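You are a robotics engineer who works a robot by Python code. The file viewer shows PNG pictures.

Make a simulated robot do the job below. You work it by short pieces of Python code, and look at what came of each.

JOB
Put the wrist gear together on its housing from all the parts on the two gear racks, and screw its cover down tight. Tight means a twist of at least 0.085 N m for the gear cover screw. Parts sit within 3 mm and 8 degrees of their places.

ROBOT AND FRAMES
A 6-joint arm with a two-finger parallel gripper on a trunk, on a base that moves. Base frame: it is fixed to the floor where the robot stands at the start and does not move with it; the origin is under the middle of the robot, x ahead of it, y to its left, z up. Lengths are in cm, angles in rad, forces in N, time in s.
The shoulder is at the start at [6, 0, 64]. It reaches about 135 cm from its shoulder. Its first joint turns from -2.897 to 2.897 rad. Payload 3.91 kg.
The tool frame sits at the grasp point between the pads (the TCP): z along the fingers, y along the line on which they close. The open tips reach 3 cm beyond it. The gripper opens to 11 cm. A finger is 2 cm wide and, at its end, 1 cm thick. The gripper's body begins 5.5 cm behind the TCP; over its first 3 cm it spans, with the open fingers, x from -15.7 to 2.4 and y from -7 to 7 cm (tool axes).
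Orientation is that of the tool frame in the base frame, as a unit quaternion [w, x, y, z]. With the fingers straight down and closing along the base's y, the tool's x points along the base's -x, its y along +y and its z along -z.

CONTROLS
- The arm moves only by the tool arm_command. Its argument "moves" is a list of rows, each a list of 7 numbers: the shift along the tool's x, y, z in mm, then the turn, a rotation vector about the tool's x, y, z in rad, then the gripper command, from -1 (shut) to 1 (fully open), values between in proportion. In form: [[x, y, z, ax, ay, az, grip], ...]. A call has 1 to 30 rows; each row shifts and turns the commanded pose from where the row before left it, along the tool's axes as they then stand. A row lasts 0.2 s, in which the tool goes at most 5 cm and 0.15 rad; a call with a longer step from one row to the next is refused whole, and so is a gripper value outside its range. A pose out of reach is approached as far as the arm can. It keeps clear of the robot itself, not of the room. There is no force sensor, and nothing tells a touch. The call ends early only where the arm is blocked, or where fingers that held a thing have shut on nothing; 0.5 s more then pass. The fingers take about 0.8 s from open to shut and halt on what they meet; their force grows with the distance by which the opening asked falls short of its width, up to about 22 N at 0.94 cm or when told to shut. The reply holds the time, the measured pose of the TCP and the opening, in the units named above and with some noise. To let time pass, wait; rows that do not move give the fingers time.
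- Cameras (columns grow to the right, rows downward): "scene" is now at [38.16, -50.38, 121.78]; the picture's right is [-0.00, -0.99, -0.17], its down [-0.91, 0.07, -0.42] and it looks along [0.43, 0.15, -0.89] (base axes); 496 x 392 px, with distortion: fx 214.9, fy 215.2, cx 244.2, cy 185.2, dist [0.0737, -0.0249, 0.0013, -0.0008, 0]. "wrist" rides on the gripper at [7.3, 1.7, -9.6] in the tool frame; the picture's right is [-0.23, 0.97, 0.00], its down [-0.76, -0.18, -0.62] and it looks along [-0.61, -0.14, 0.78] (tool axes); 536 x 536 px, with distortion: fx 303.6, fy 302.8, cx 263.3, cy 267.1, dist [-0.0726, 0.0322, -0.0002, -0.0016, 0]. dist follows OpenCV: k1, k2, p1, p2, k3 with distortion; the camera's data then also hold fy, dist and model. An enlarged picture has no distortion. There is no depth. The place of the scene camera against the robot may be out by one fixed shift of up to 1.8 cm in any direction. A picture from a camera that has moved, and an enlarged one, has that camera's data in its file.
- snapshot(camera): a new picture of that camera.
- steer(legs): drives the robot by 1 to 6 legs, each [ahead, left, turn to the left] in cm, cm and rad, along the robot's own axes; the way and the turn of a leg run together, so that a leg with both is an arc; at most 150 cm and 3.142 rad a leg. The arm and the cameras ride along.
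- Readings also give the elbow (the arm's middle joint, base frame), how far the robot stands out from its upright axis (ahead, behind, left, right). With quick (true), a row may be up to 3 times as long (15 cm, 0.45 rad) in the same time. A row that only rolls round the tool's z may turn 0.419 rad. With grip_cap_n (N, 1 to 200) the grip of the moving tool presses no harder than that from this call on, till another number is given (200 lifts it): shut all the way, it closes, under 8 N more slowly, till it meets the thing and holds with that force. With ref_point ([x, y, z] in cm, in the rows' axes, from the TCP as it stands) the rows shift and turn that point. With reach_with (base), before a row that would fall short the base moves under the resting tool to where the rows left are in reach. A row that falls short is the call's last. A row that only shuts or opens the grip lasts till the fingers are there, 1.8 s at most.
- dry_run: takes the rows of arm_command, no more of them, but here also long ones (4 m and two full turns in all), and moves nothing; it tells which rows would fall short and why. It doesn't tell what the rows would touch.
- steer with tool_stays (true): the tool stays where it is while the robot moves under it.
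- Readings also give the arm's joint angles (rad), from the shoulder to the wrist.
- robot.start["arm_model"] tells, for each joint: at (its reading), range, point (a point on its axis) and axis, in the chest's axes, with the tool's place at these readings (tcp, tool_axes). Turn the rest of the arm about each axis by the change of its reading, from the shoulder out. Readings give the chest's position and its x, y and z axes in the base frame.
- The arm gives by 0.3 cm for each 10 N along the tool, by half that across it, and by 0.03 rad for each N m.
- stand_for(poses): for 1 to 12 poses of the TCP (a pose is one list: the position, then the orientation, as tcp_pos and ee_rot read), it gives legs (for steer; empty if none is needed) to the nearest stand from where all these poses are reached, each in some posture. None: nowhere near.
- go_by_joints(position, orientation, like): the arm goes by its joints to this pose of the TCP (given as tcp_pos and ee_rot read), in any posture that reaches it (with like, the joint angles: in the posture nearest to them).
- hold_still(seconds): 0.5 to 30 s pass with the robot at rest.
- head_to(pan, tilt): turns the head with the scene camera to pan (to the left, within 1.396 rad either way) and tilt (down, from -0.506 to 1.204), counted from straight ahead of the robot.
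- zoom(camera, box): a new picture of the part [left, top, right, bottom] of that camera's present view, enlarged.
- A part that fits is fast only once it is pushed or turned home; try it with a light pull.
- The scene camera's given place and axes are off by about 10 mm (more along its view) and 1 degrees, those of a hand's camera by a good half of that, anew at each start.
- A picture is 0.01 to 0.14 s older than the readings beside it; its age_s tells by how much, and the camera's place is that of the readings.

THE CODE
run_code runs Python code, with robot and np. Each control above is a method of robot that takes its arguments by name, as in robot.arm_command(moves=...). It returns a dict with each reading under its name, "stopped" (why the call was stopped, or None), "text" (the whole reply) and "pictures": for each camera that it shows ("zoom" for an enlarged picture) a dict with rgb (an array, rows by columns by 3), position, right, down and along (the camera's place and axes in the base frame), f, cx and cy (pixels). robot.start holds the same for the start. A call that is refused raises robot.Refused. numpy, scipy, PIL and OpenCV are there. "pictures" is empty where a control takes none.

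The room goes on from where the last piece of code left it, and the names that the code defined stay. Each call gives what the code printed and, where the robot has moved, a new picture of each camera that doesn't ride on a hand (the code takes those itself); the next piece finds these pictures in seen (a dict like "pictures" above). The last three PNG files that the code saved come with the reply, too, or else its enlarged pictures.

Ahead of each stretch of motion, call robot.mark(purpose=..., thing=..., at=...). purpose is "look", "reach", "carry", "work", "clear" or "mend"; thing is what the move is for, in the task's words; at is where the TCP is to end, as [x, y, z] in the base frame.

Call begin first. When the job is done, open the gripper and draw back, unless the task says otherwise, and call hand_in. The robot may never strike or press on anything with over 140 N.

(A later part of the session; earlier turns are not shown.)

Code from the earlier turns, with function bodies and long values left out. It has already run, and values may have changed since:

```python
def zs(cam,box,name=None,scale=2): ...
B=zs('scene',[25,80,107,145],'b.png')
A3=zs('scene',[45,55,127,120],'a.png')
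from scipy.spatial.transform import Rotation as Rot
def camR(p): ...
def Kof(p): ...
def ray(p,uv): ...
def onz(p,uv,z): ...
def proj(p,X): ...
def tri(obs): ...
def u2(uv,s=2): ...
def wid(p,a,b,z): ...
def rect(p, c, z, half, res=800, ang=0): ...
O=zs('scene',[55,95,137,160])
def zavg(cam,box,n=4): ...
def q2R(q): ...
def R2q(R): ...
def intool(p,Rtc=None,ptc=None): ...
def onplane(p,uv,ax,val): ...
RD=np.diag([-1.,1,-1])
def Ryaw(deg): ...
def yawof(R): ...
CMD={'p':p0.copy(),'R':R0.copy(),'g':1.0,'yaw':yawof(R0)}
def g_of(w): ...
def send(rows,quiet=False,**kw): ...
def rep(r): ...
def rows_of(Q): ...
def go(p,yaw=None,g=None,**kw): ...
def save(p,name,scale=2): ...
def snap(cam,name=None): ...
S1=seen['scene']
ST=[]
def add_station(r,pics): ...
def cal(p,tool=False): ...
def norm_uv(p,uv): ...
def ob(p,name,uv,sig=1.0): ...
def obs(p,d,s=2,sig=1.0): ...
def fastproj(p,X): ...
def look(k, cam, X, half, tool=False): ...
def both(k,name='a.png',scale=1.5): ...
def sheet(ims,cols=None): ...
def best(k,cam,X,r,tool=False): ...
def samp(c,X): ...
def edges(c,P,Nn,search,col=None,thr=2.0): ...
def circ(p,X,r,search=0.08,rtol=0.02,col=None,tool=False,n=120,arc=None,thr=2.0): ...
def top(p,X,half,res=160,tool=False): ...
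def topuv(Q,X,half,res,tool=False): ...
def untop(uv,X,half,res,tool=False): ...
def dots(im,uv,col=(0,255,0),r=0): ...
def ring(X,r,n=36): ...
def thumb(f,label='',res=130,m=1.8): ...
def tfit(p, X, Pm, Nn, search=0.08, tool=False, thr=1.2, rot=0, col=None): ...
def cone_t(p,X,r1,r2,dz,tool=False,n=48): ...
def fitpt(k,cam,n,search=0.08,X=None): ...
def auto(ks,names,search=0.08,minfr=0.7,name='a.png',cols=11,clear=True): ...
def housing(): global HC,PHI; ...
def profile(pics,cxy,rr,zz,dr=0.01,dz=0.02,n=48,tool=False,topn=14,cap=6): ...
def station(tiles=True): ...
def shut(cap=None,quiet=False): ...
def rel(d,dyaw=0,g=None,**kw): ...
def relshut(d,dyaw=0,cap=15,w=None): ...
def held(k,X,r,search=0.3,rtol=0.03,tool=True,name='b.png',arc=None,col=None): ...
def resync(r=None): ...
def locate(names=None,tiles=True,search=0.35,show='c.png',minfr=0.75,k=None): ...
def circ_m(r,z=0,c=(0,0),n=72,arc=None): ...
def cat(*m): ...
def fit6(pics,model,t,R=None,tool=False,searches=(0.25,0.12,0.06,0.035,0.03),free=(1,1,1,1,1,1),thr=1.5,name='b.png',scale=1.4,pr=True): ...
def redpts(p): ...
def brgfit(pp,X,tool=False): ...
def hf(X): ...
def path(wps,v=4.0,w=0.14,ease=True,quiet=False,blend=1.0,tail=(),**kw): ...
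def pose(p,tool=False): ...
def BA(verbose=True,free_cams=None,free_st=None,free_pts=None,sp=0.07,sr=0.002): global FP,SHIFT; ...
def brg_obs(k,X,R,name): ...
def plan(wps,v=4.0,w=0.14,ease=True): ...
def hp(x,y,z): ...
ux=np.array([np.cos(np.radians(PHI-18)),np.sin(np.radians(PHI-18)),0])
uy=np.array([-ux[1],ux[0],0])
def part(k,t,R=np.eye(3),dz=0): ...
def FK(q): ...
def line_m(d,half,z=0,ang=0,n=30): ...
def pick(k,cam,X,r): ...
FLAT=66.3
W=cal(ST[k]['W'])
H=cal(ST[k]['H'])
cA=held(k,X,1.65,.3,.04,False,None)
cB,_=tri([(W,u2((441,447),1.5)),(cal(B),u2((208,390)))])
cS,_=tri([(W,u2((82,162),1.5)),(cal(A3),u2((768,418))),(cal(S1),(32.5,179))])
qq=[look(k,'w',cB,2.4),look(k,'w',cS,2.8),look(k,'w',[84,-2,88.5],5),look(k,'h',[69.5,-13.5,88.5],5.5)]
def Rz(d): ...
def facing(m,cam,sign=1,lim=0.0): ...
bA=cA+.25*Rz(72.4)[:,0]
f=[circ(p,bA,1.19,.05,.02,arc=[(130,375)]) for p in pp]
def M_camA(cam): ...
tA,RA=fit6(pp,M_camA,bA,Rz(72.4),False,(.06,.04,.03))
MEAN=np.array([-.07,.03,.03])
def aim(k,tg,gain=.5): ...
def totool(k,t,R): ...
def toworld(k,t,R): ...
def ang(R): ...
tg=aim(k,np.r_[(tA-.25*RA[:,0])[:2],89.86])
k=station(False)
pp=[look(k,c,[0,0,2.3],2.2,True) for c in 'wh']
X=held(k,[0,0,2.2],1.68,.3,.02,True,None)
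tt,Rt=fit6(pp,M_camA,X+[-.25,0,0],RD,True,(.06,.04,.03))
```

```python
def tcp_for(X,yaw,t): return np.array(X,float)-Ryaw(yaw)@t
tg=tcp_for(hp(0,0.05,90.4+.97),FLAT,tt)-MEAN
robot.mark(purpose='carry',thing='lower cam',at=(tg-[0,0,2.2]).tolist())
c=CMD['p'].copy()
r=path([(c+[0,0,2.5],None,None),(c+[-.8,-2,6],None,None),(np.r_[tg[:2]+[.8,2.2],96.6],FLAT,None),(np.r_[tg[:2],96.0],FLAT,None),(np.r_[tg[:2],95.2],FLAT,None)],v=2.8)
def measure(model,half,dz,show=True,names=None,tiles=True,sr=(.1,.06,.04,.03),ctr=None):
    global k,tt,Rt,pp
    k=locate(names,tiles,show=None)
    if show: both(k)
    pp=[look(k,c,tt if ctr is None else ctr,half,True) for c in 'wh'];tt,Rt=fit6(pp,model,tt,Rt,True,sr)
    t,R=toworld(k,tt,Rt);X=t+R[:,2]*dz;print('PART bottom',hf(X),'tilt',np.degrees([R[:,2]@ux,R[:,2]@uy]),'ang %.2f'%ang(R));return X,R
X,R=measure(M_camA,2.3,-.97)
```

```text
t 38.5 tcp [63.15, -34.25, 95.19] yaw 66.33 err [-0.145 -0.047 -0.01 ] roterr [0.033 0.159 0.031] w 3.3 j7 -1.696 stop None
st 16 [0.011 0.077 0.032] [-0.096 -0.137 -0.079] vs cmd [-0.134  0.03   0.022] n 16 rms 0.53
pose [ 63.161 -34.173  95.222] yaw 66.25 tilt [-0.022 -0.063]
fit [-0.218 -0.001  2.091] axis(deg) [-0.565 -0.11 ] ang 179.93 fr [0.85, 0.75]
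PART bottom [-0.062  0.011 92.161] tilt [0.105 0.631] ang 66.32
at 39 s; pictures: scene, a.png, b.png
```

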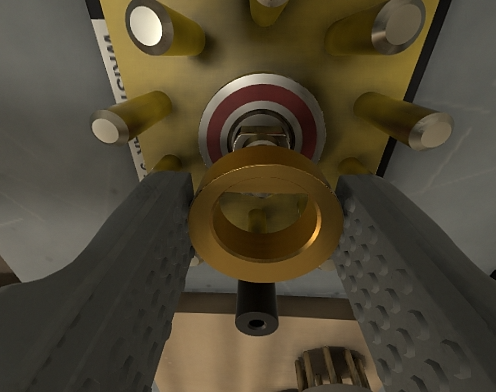

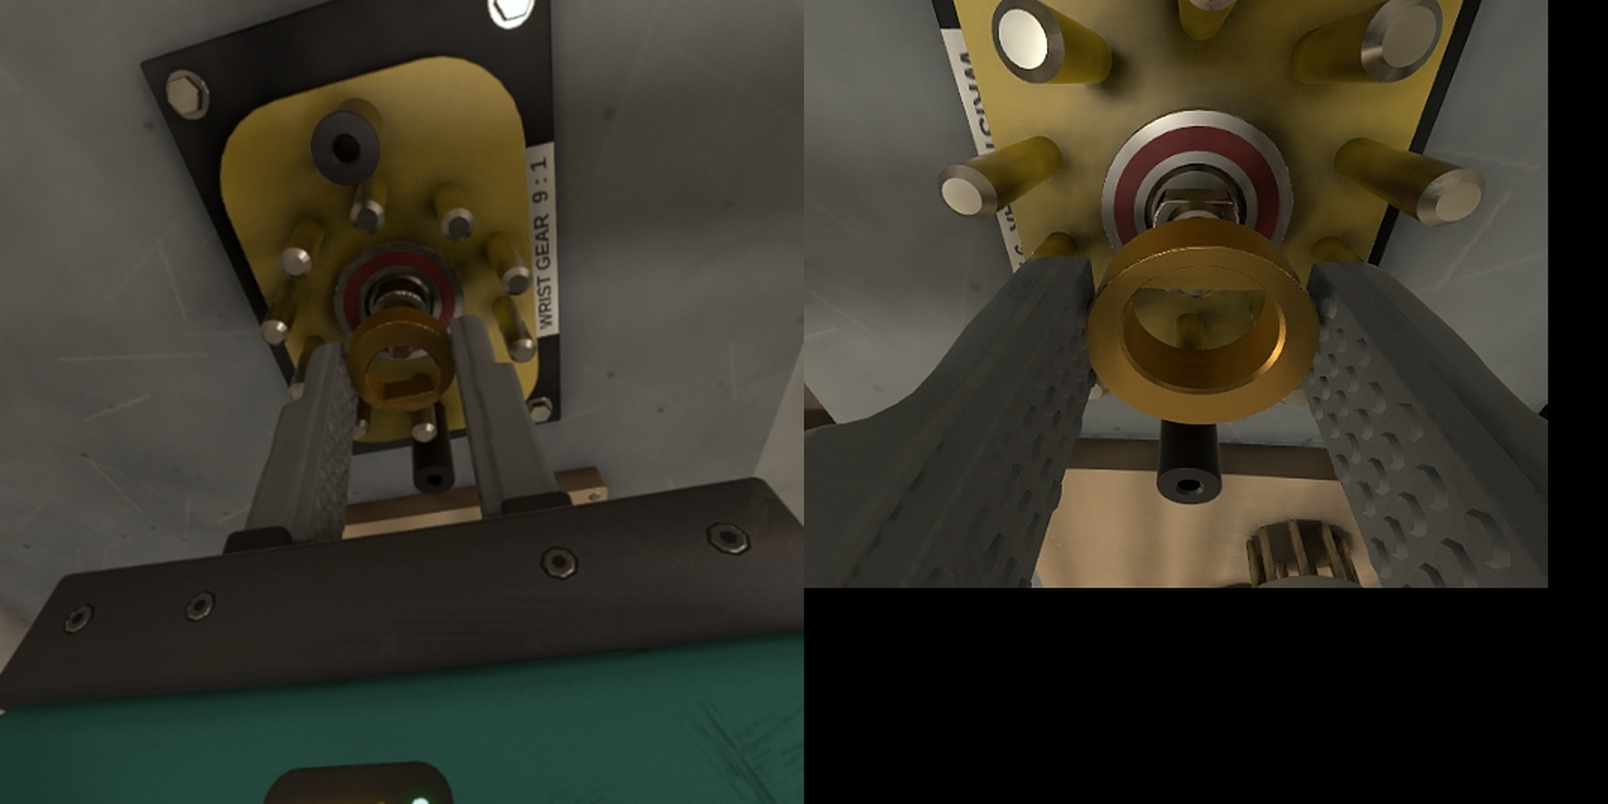

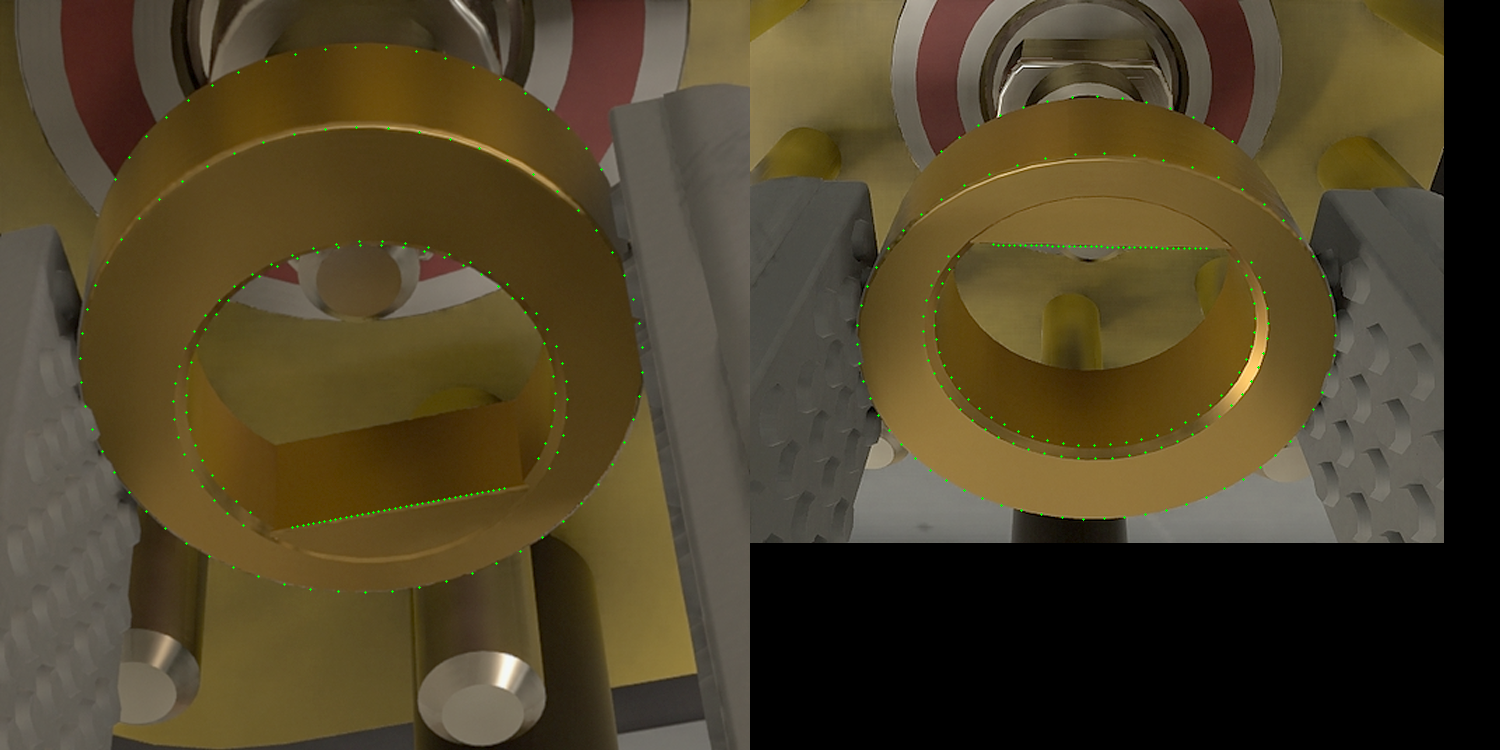

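```python
def down(X,tgt,gain=1.0,dyaw=0,v=.6,first=.35,**kw):
    d=np.array(tgt)-X;off=ST[k]['p']-ST[k]['cmd'][0];d=d+(1-gain)*(off-MEAN);c=CMD['p'].copy()
    return path([(c+[d[0],d[1],d[2]*first],CMD['yaw']+dyaw,None),(c+d,None,None)],v=v,**kw)
r=down(X,hp(0,.05,89.35),.6,v=.7)
X,R=measure(M_camA,2.3,-.97,False)
```

```text
t 40.3 tcp [63.35, -34.2, 92.47] yaw 66.33 err [ 0.008 -0.009  0.084] roterr [0.033 0.159 0.031] w 3.3 j7 -1.695 stop None
st 17 [-0.03   0.043 -0.006] [-0.061 -0.078 -0.053] vs cmd [-0.022  0.034  0.078] n 13 rms 0.46
pose [ 63.32  -34.157  92.464] yaw 66.28 tilt [-0.081 -0.027]
fit [-0.219 -0.003  2.096] axis(deg) [-0.833 -0.052] ang -179.51 fr [0.75, 0.73]
PART bottom [ 0.076  0.086 89.398] tilt [0.114 0.891] ang 65.79
at 40 s; pictures: scene, b.png
```

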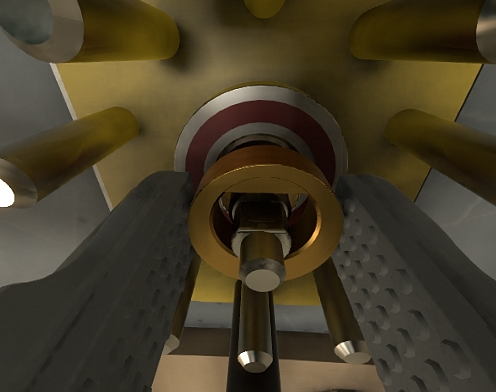

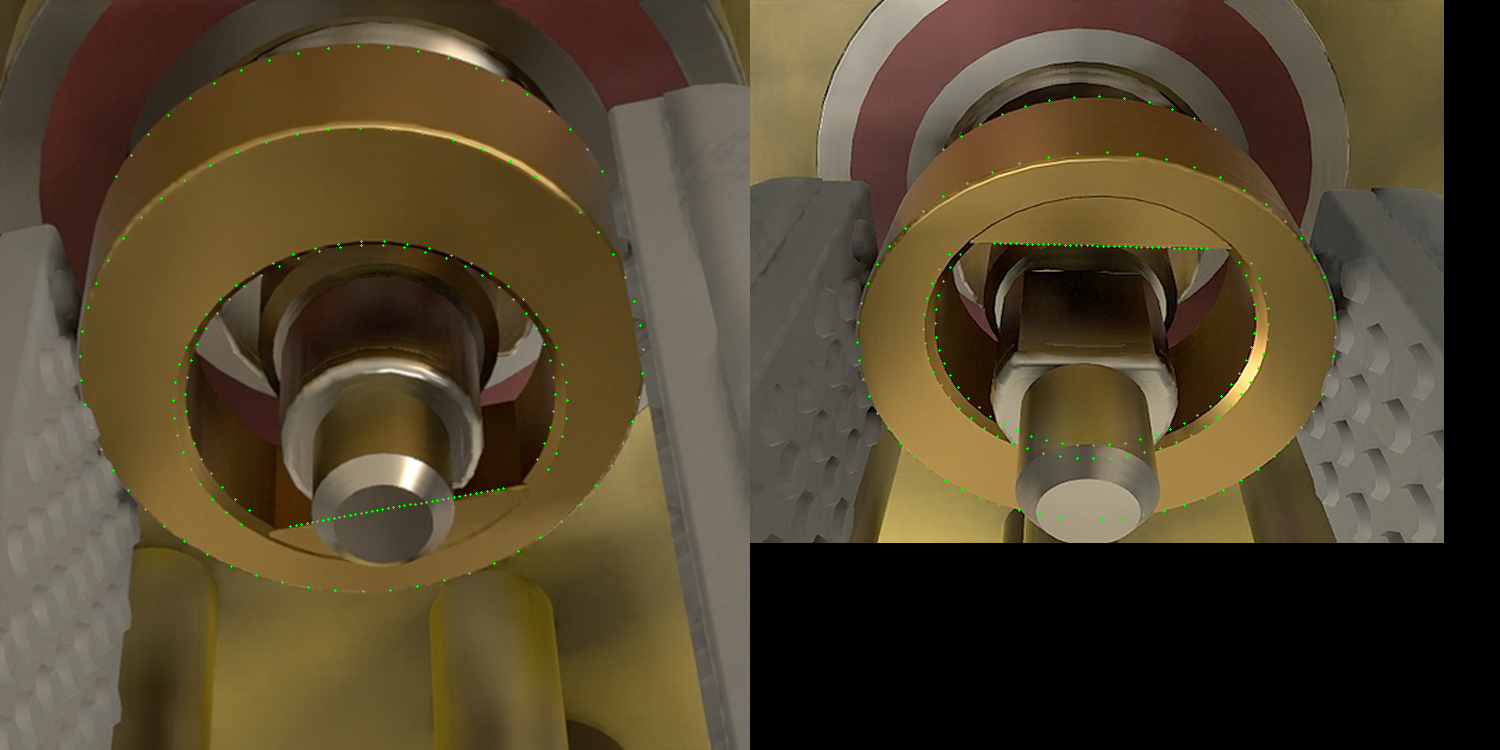

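```python
r=down(X,hp(0,.0,88.95),.9,v=.15,first=.15)
X,R=measure(M_camA,2.3,-.97,False)
```

```text
t 41.7 tcp [63.18, -34.12, 92.05] yaw 66.33 err [-0.062  0.119  0.107] roterr [-0.159  0.033  0.031] w 3.3 j7 -1.696 stop None
st 18 [ 0.026 -0.029  0.007] [ 0.08   0.015 -0.059] vs cmd [-0.036  0.09   0.114] n 12 rms 0.35
pose [ 63.206 -34.149  92.057] yaw 66.27 tilt [-0.048 -0.078]
fit [-0.215 -0.005  2.099] axis(deg) [-0.782 -0.096] ang -179.32 fr [0.69, 0.77]
PART bottom [-0.028  0.043 88.988] tilt [0.108 0.873] ang 65.59
at 42 s; pictures: scene, b.png
```

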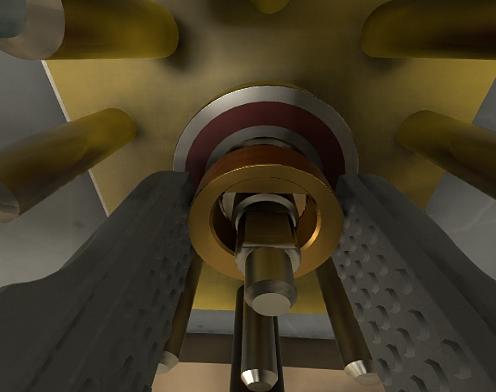

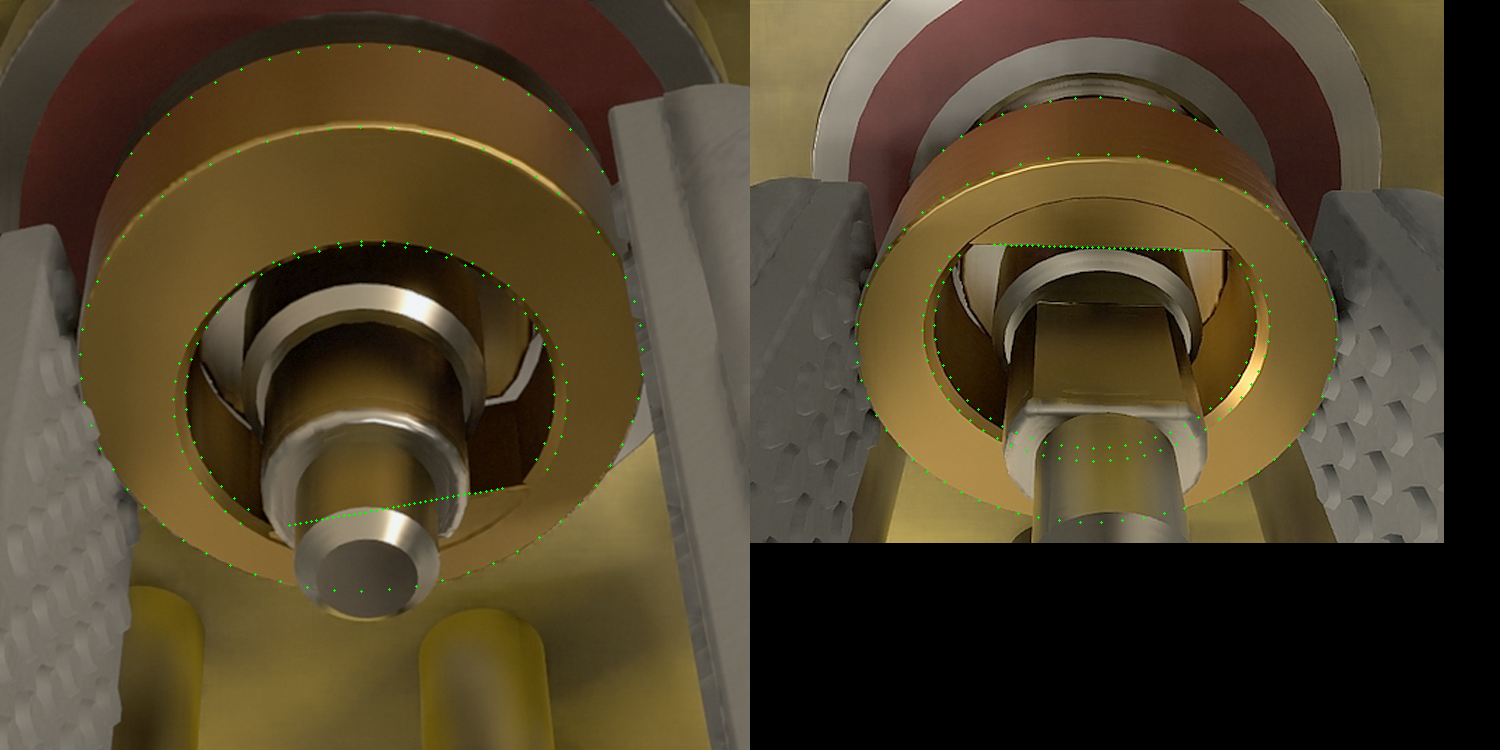

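```python
robot.mark(purpose='work',thing='lower cam',at=[63.21,-34.19,91.22])
r=down(X,hp(0,.01,88.1),.9,v=.3,first=.3)
X,R=measure(M_camA,2.3,-.97,False)
```

```text
t 43.0 tcp [63.24, -34.25, 91.19] yaw 66.17 err [-0.018  0.024  0.127] roterr [-0.254 -0.029 -0.127] w 3.3 j7 -1.695 stop None
st 19 [-0.046  0.09   0.036] [0.023 0.001 0.079] vs cmd [-0.063  0.114  0.163] n 11 rms 0.38
pose [ 63.194 -34.16   91.226] yaw 66.25 tilt [ 0.028 -0.232]
fit [-0.201 -0.005  2.083] axis(deg) [ 0.335 -0.769] ang 176.87 fr [0.57, 0.71]
PART bottom [-0.038  0.027 88.173] tilt [ 0.65  -0.134] ang 69.38
at 43 s; pictures: scene, b.png
```

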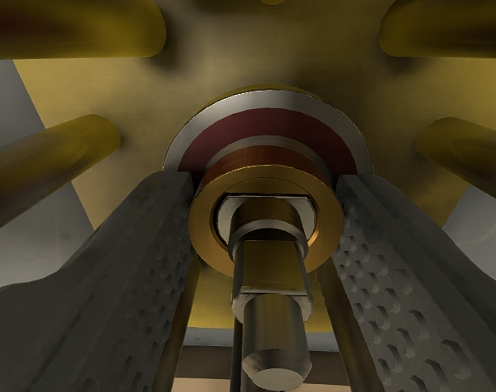

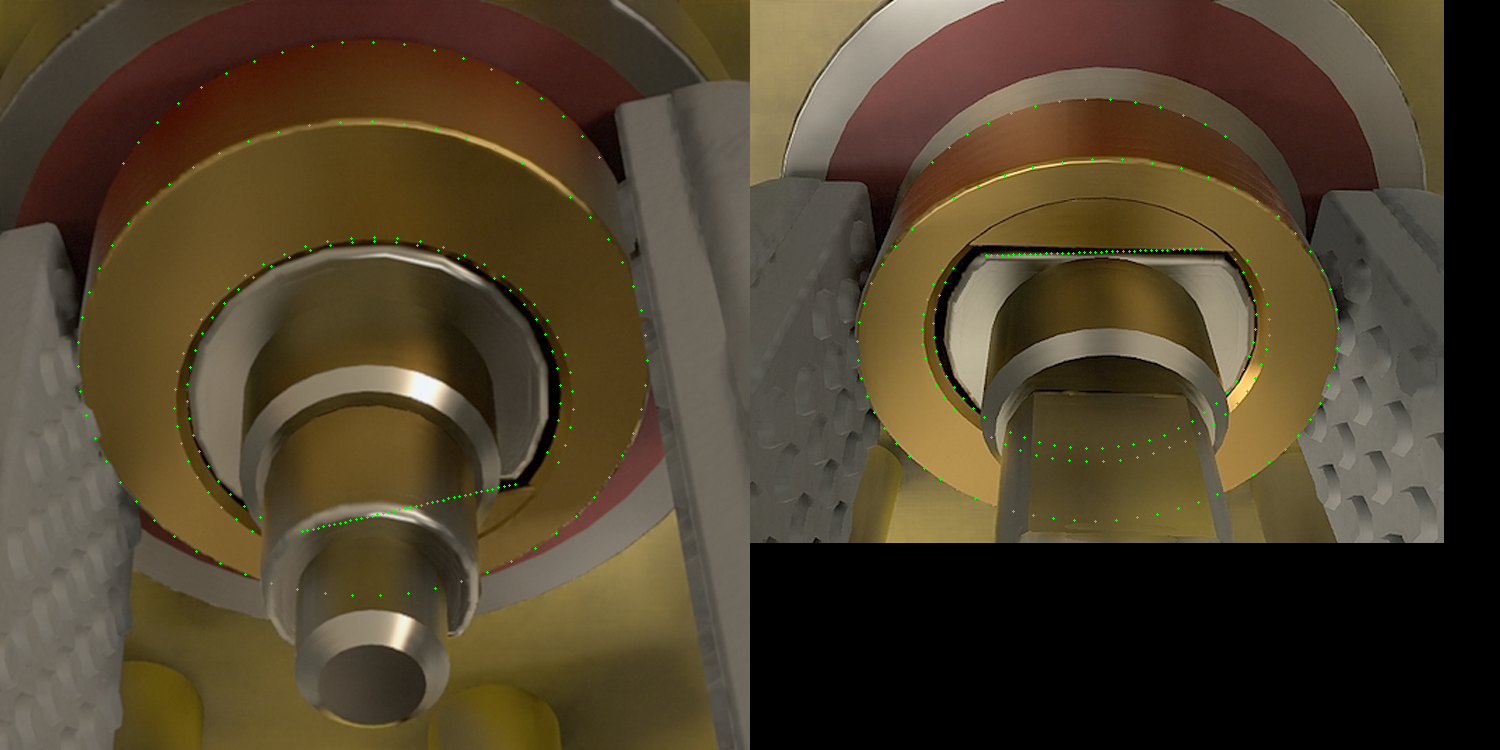

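```python
def cyc_m(z=0,rr=0.53,n=180,R=4.4,e=.25):
    t=np.linspace(0,2*np.pi,n,endpoint=False);P=R*np.exp(1j*t)-e*np.exp(10j*t);Nn=R*np.exp(1j*t)-10*e*np.exp(10j*t);Nn/=abs(Nn);P=P-rr*Nn
    return np.c_[P.real,P.imag,np.full(n,z)],np.c_[Nn.real,Nn.imag,0*t]
# holes seen in the enlarged pictures
hb=[(336,985),(216,1008),(174,1090),(222,1178),(328,1235)];ho=[(968,913),(1085,945),(1138,1001),(1113,1057),(1031,1084),(930,1079),(843,1042),(811,985),(856,932)]
HB=onz(cal(qq[2]),u2(np.array(hb)-[0,536*1.3],1.3),89);HO=onz(cal(qq[3]),u2(np.array(ho)-536*1.3,1.3),89)
hb0=[(345,223),(402,238),(410,288),(366,352),(288,399),(215,406),(181,370),(203,309),(268,251)]
def cfit(P):
    A_=np.c_[2*P[:,:2],np.ones(len(P))];x=np.linalg.lstsq(A_,(P[:,:2]**2).sum(1),rcond=None)[0];c=x[:2];a=np.arctan2(*(P[:,:2]-c)[:,::-1].T)
    return np.r_[c,P[0,2]],np.sqrt(x[2]+c@c),np.degrees(np.angle(np.exp(9j*a).sum())/9)
ho0=[(852,418),(918,444),(927,514),(875,594),(783,649),(698,649),(660,596),(685,517),(762,446)]
res={}
for nm,P1,p1,uv,p2 in (('blue',HB,qq[2],hb0,A3),('orange',HO,qq[3],ho0,B)):
    a=cfit(P1);b=cfit(onz(cal(p2),u2(uv),89));X,e=tri([(cal(p1),proj(cal(p1),a[0])),(cal(p2),proj(cal(p2),b[0]))]);sc=(cal(p1)['position'][2]-X[2])/(cal(p1)['position'][2]-89)
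    print(nm,X,e,'Rh',a[1]*sc,'ang',a[2],b[2]);res[nm]=(X,a[2])
    print(profile([p1,p2],X,(1.3,2.0),(86.5,89.8),topn=5))
    print(profile([p1,p2],X+Rz(a[2]+(280 if nm=='blue' else 80))[:,0]*a[1]*sc,(.4,.8),(87,89.8),topn=4))
def M_disc(rb,hph,Rh=2.7,rh=.64,T=1.6,rr=.53):
    m=[cyc_m(0,rr+.02),circ_m(rb,0,n=60)]+[circ_m(rh,0,(Rh*np.cos(a),Rh*np.sin(a)),20) for a in np.radians(hph+40*np.arange(9))]
    m=cat(*m);return (lambda cam: cat(m,facing(cyc_m(-T,rr),cam,1,.3))) if T else m
tO,RO=fit6([qq[3],O],M_disc(1.62,0),res['orange'][0],Rz(res['orange'][1]),name='a.png',scale=1.6,searches=(.1,.06,.04))
tB,RB=fit6([qq[2],A3],M_disc(1.82,20),res['blue'][0],Rz(res['blue'][1]-20),name='b.png',scale=1.6,searches=(.1,.06,.04))
```

```text
blue [84.395 -1.534 88.81 ] [0.0118843474457939, 0.011884347445819827] Rh 2.6717630340398464 ang -4.911483257559037 -4.5766711614631825
[(88.86, 1.77, 0.4), (88.84, 1.63, 0.17), (88.82, 1.66, 0.24), (88.8, 1.7, 0.38), (88.58, 1.94, 0.16)]
[(88.9, 0.58, 0.21), (88.86, 0.64, 0.5), (88.86, 0.5, 0.2), (88.8, 0.57, 0.54)]
orange [ 69.153 -12.577  88.706] [0.012260315828544201, 0.0122603158285148] Rh 2.6966561541736667 ang -7.938145885595829 -7.608358966515874
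[(88.8, 1.52, 0.22), (88.76, 1.6, 0.4), (88.7, 1.52, 0.43), (88.68, 1.4, 0.21), (88.44, 1.95, 0.21)]
[(88.76, 0.66, 0.35), (88.74, 0.63, 0.34), (88.74, 0.51, 0.26), (88.7, 0.58, 0.47)]
fit [ 69.15  -12.558  88.734] axis(deg) [ 0.002 -0.019] ang -7.79 fr [0.6, 0.81]
fit [84.438 -1.481 88.825] axis(deg) [0.109 0.205] ang -24.86 fr [0.33, 0.81]
at 43 s; pictures: a.png, b.png
```

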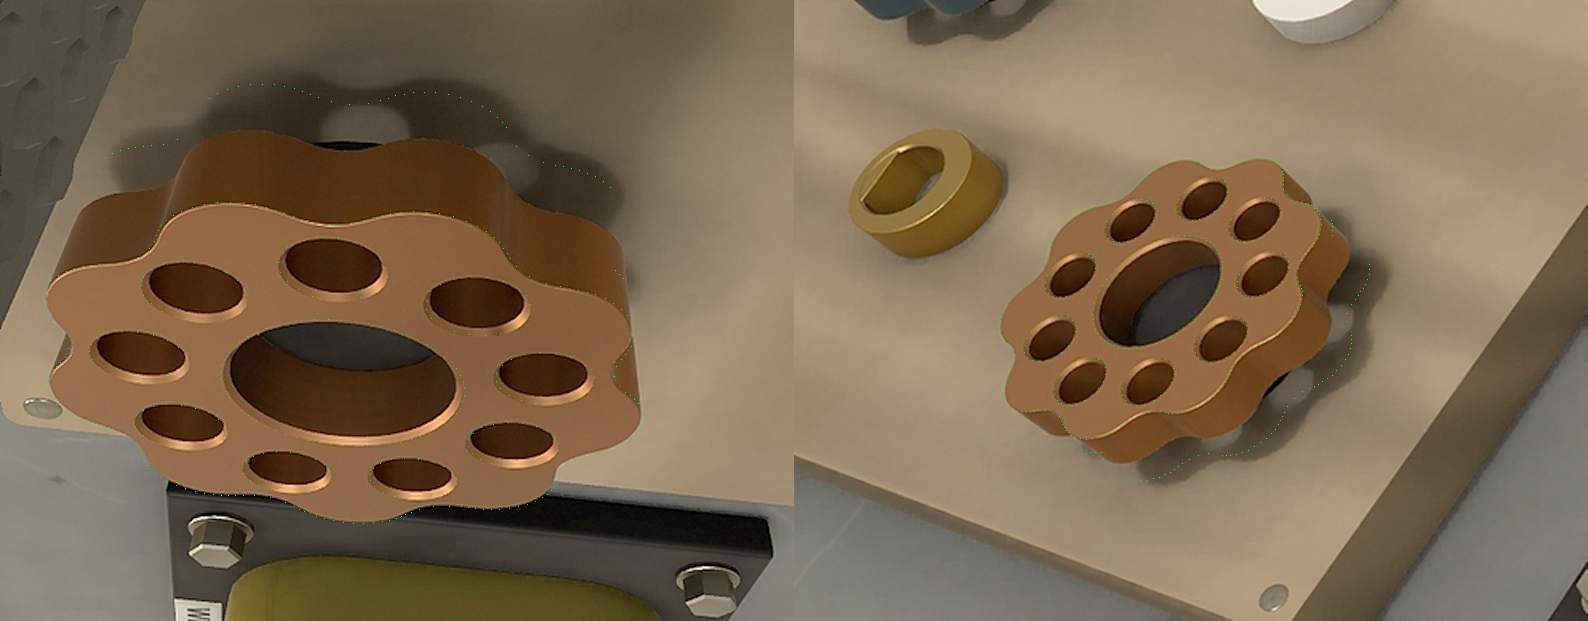

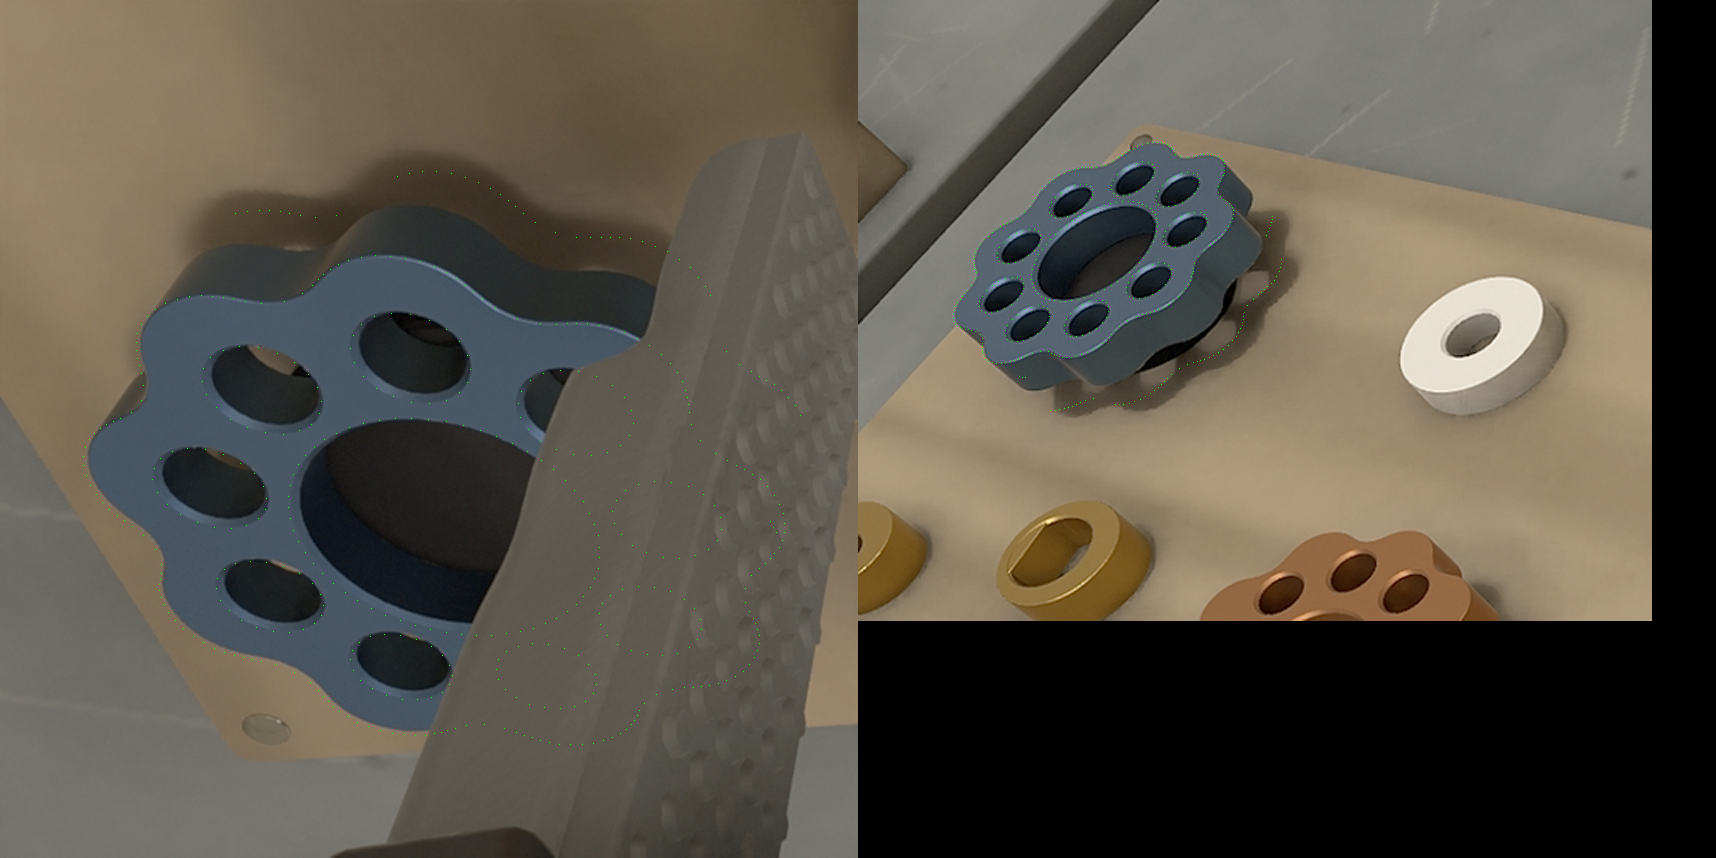

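```python
M_blue=M_disc(1.80,20,T=.97);M_or=M_disc(1.60,0,T=.97)
robot.mark(purpose='clear',thing='lower cam',at=[63.25,-34.25,95.5])
c=CMD['p'].copy()
r=rel([0,0,.1],0,g_of(4.2),tail=(None,))
r=go(c+[0,0,4.3],v=1.5)
k=locate(show=None);pp=[look(k,c_,hp(0,0,89.15),2.4) for c_ in 'wh'];t_,R_=fit6(pp,M_camA,hp(0,0,89.15),Rz(FLAT),False,(.03,.03));print(hf(t_))
robot.mark(purpose='reach',thing='blue disc',at=[84.43,-1.5,91.05])
r=path([(c+[.3,.6,6],None,None),([82.6,-4.2,97.4],65.1,g_of(9.6)),([84.5,-1.53,95.5],65.1,None),([84.5,-1.53,93.8],65.1,None)],v=3.2)
k=station(False);both(k)
pp=[look(k,c_,tB,4.6) for c_ in 'wh'];tB,RB=fit6(pp,M_blue,tB,RB,name='c.png');print(totool(k,tB,RB)[0])
```

```text
t 43.7 tcp [63.19, -34.21, 91.15] yaw 66.17 err [-0.068  0.064 -0.013] roterr [-0.159  0.033 -0.127] w 4.19 j7 -1.695 stop None
t 45.1 tcp [63.3, -34.19, 95.46] yaw 66.17 err [0.042 0.084 0.097] roterr [-0.159  0.033 -0.127] w 4.19 j7 -1.695 stop None
st 20 [-0.09   0.032 -0.047] [ 0.021 -0.066  0.08 ] vs cmd [-0.048  0.116  0.05 ] n 20 rms 0.37
pose [ 63.21  -34.158  95.413] yaw 66.25 tilt [ 0.033 -0.138]
fit [ 63.282 -34.013  89.151] axis(deg) [-0.022 -1.301] ang 66.67 fr [0.55, 0.74]
[-0.015  0.001 89.151]
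t 48.8 tcp [84.35, -1.3, 93.75] yaw 65.35 err [-0.15  0.23 -0.05] roterr [0.255 0.027 0.247] w 9.49 j7 -1.157 stop None
fit [84.614 -1.408 88.688] axis(deg) [0.203 0.024] ang -24.75 fr [0.71, 0.77]
[ 0.008 -0.296  5.062]
at 49 s; pictures: scene, b.png, a.png, c.png
```

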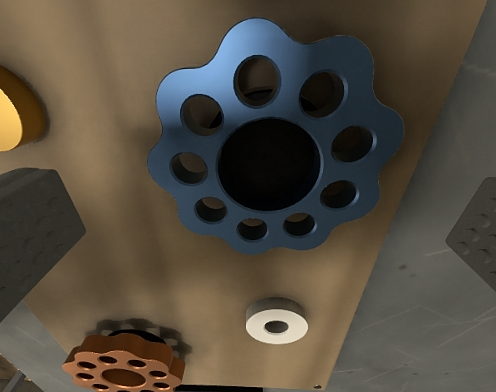

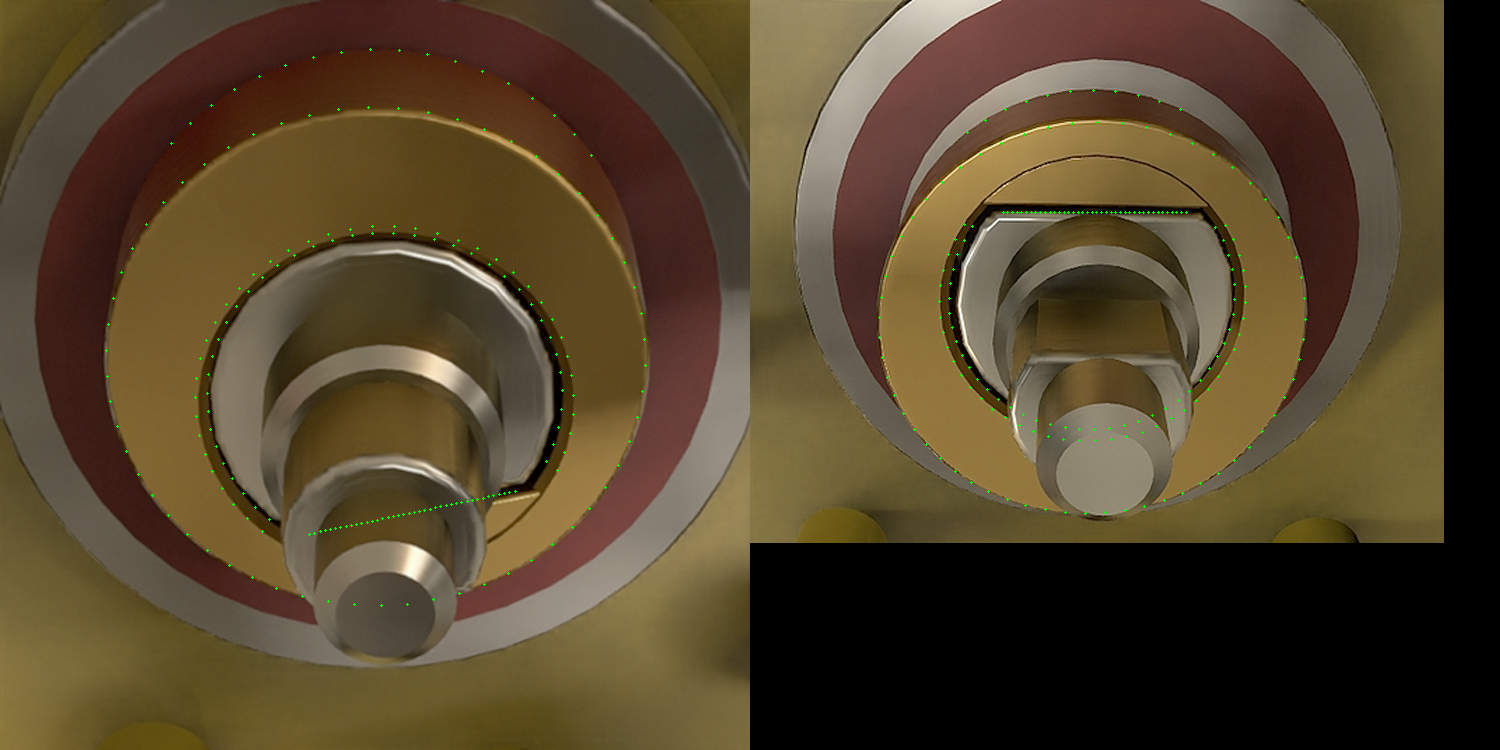

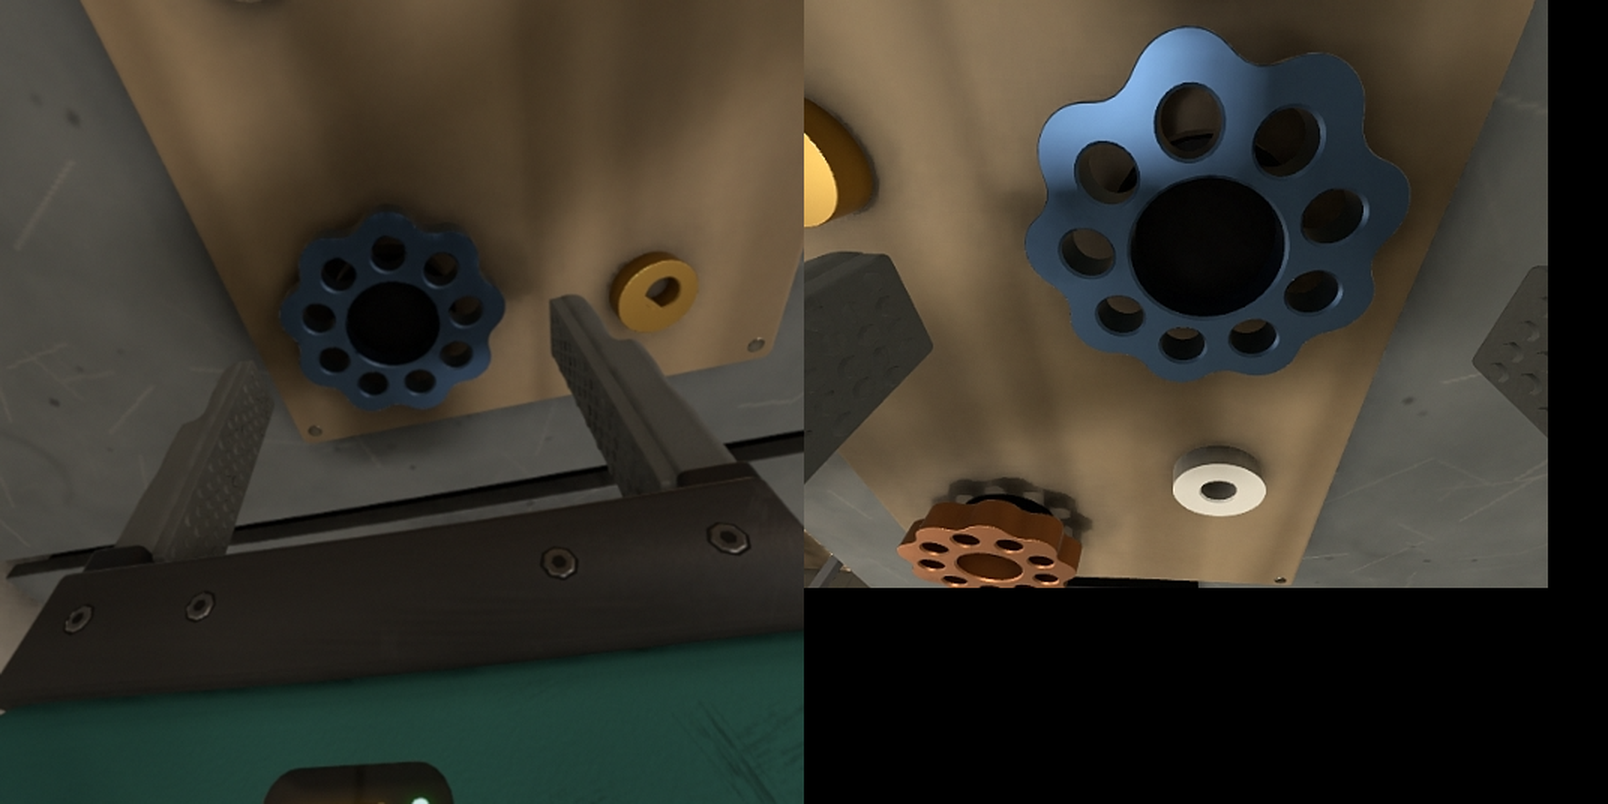

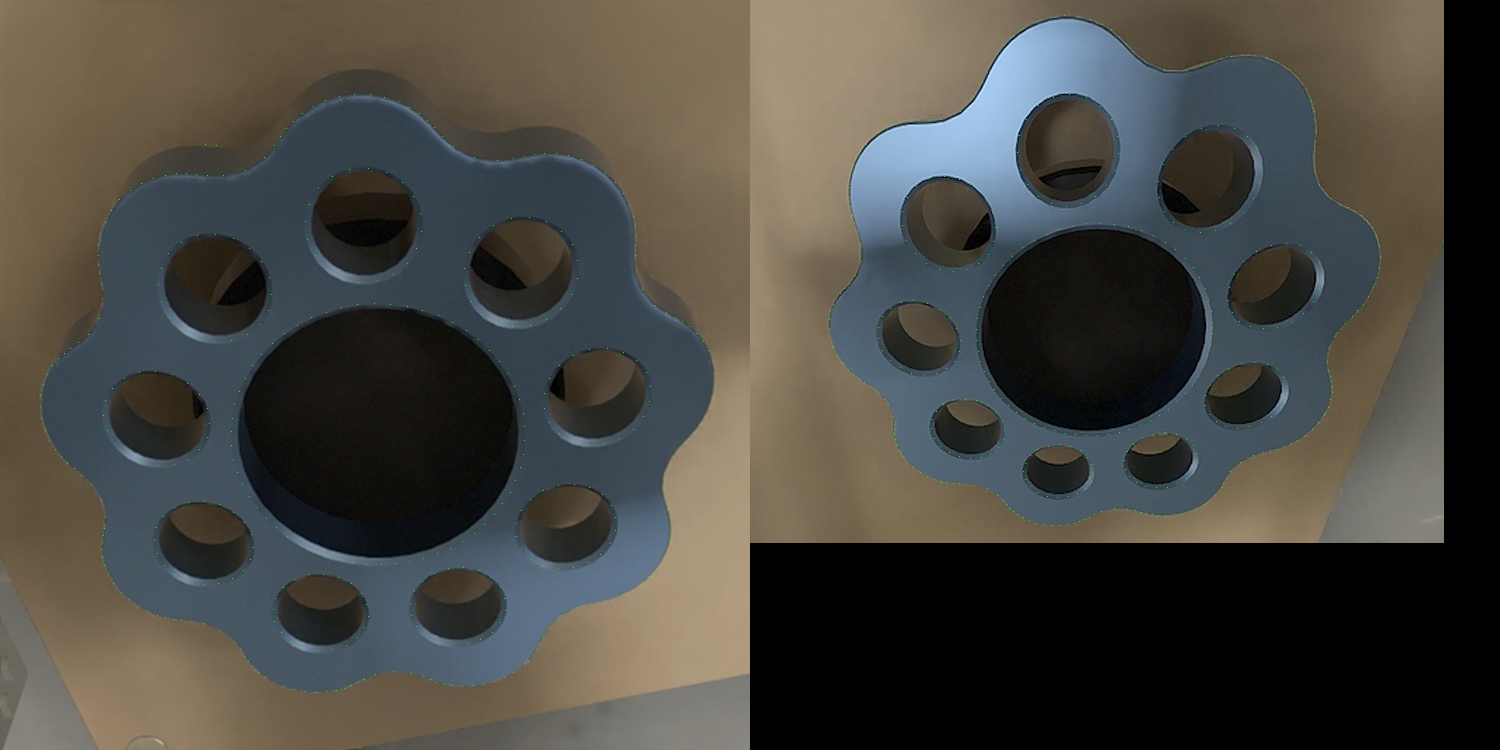

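```python
kB=k;pcB=look(k,'w',cB,2.2);pS=look(k,'h',cS,2.8)
tg=aim(k,tB+Ryaw(65.25)@[0,.12,-2.25])
r=path([(tg+[0,0,1.3],65.25,g_of(9.0)),(tg,65.25,None)],v=1.0)
k=station(False);pp=[look(k,c_,[0,0,2.3],4.6,True) for c_ in 'wh'];tt,Rt=totool(k,tB,RB);tt,Rt=fit6(pp,M_blue,tt,Rt,True)
```

```text
t 50.3 tcp [84.32, -1.43, 90.91] yaw 65.35 err [-0.295  0.058 -0.038] roterr [0.193 0.124 0.097] w 8.89 j7 -1.159 stop None
fit [-0.063 -0.235  2.183] axis(deg) [-0.31   0.169] ang -89.93 fr [0.66, 0.66]
at 50 s; pictures: scene, b.png
```

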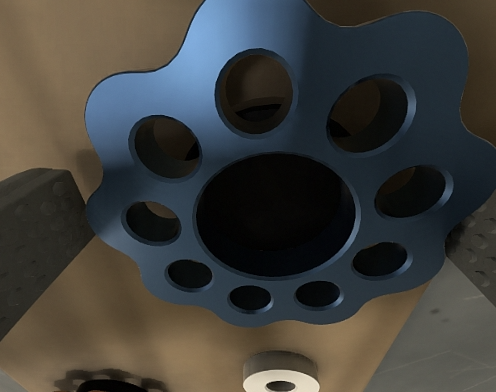

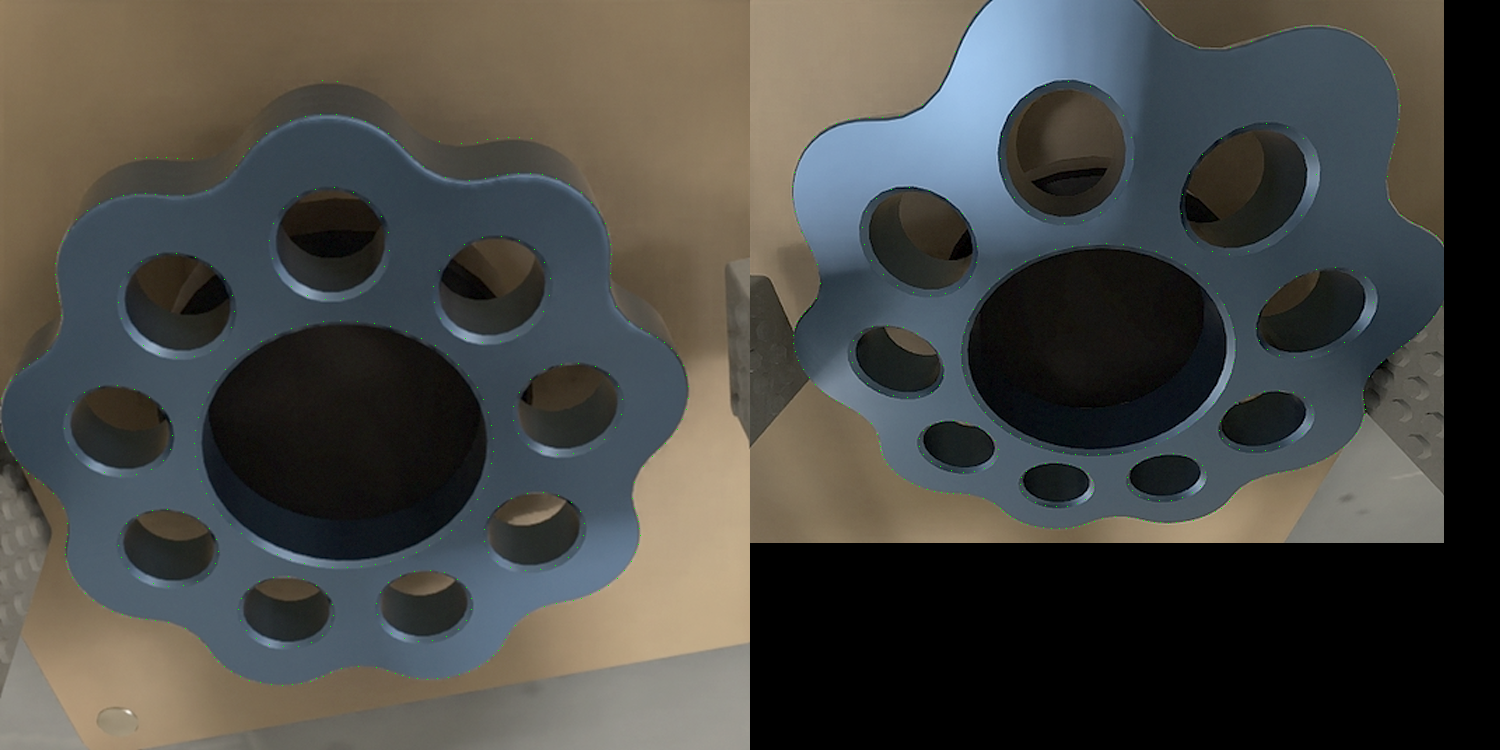

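```python
r=rel(ST[k]['R']@[-.06,-.11,-.08],0,g_of(8.4),tail=(-1,))
k=station(False);pp=[look(k,c_,[0,0,2.3],4.6,True) for c_ in 'wh'];tt,Rt=fit6(pp,M_blue,[0,-.12,2.24],Rt,True,name=None)
robot.mark(purpose='carry',thing='blue disc',at=[63.1,-34.2,94.15])
r=rel([0,0,1.2],v=.8)
k=station(False);pp=[look(k,c_,[0,0,2.3],4.6,True) for c_ in 'wh'];tt,Rt=fit6(pp,M_blue,tt,Rt,True)
```

```text
t 51.8 tcp [84.56, -1.19, 90.93] yaw 65.35 err [-0.18   0.289 -0.098] roterr [0.096 0.062 0.097] w 7.96 j7 -1.157 stop None
fit [-0.056 -0.095  2.204] axis(deg) [-0.302 -0.114] ang -89.86 fr [0.67, 0.68]
t 53.1 tcp [84.39, -1.32, 92.24] yaw 65.35 err [-0.35   0.159  0.012] roterr [0.096 0.062 0.097] w 7.96 j7 -1.157 stop None
fit [-0.057 -0.091  2.192] axis(deg) [-0.691 -0.084] ang -89.78 fr [0.62, 0.75]
at 53 s; pictures: scene, b.png
```

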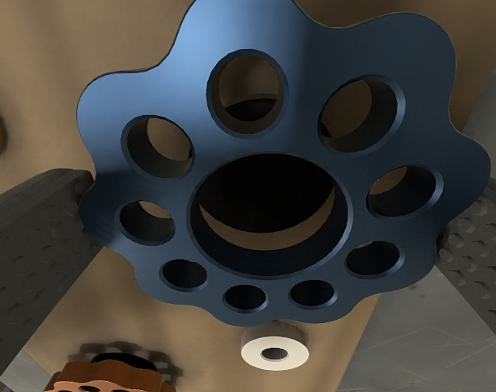

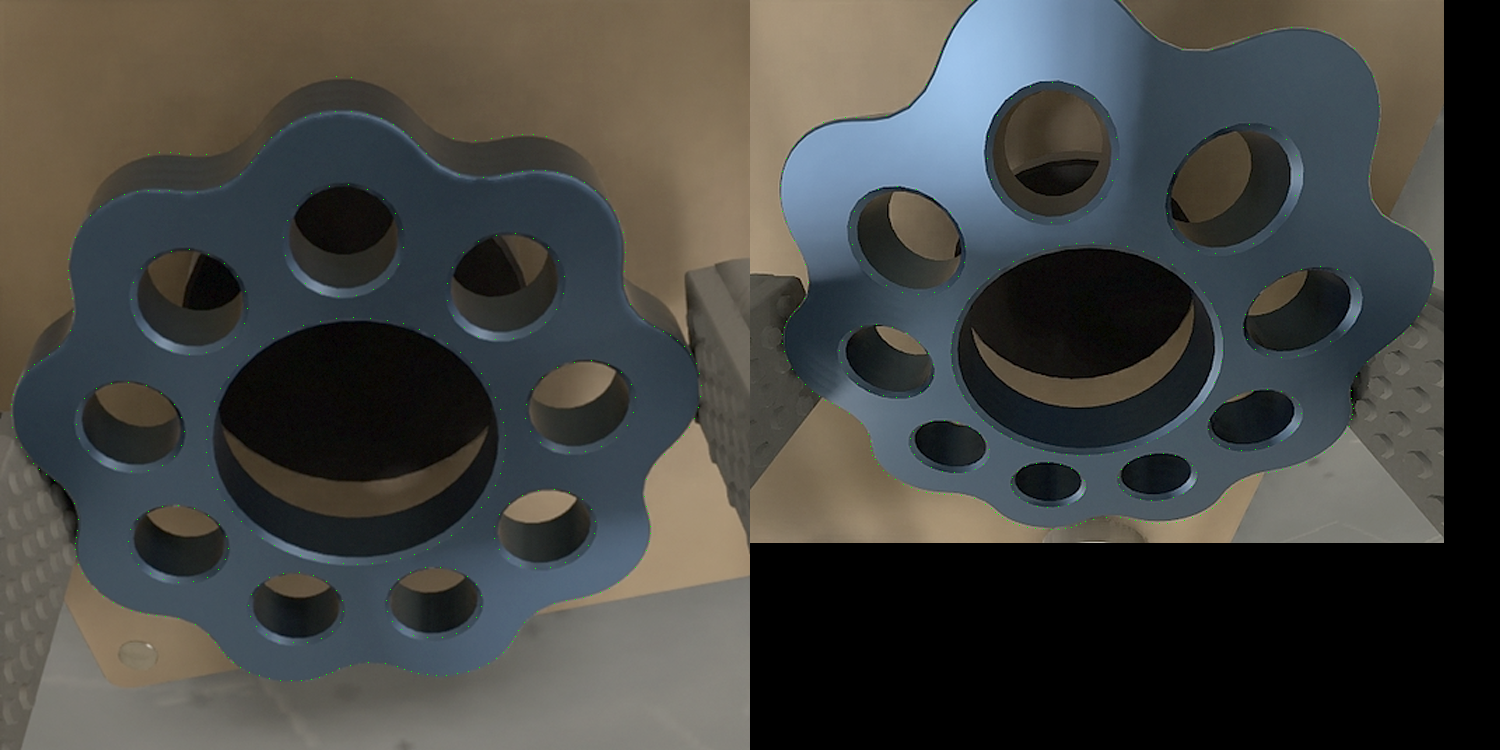

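```python
def yaw_for(Rt,target,period,near):
    a=ang(Ryaw(near)@Rt);return near+(target-a+period/2)%period-period/2
A0=PHI+72
y=yaw_for(Rt,A0+180,40,60);print(y)
tg=tcp_for(hp(-.01,-.25,91.6+1.0),y,tt)-MEAN
c=CMD['p'].copy()
r=path([(c+[0,0,1.5],None,None),(c+[-1.2,-1.8,4],None,None),(np.r_[tg[:2]+[1.2,1.8],96.6],y,None),(np.r_[tg[:2],96.0],y,None),(tg,y,None)],v=2.5)
X,R=measure(M_blue,4.7,-1.0)
```

```text
56.428413351015706
t 58.1 tcp [63.28, -34.07, 94.77] yaw 56.62 err [0.132 0.202 0.008] roterr [-0.007  0.256  0.189] w 7.96 j7 -1.529 stop None
st 25 [-0.095 -0.09   0.038] [ 0.06  -0.023  0.081] vs cmd [0.037 0.113 0.046] n 10 rms 0.49
pose [ 63.185 -34.16   94.808] yaw 56.70 tilt [-0.233  0.052]
fit [-0.061 -0.091  2.186] axis(deg) [-0.635 -0.106] ang -89.75 fr [0.72, 0.73]
PART bottom [ 0.038 -0.141 91.622] tilt [0.444 0.655] ang -33.55
at 58 s; pictures: scene, a.png, b.png
```

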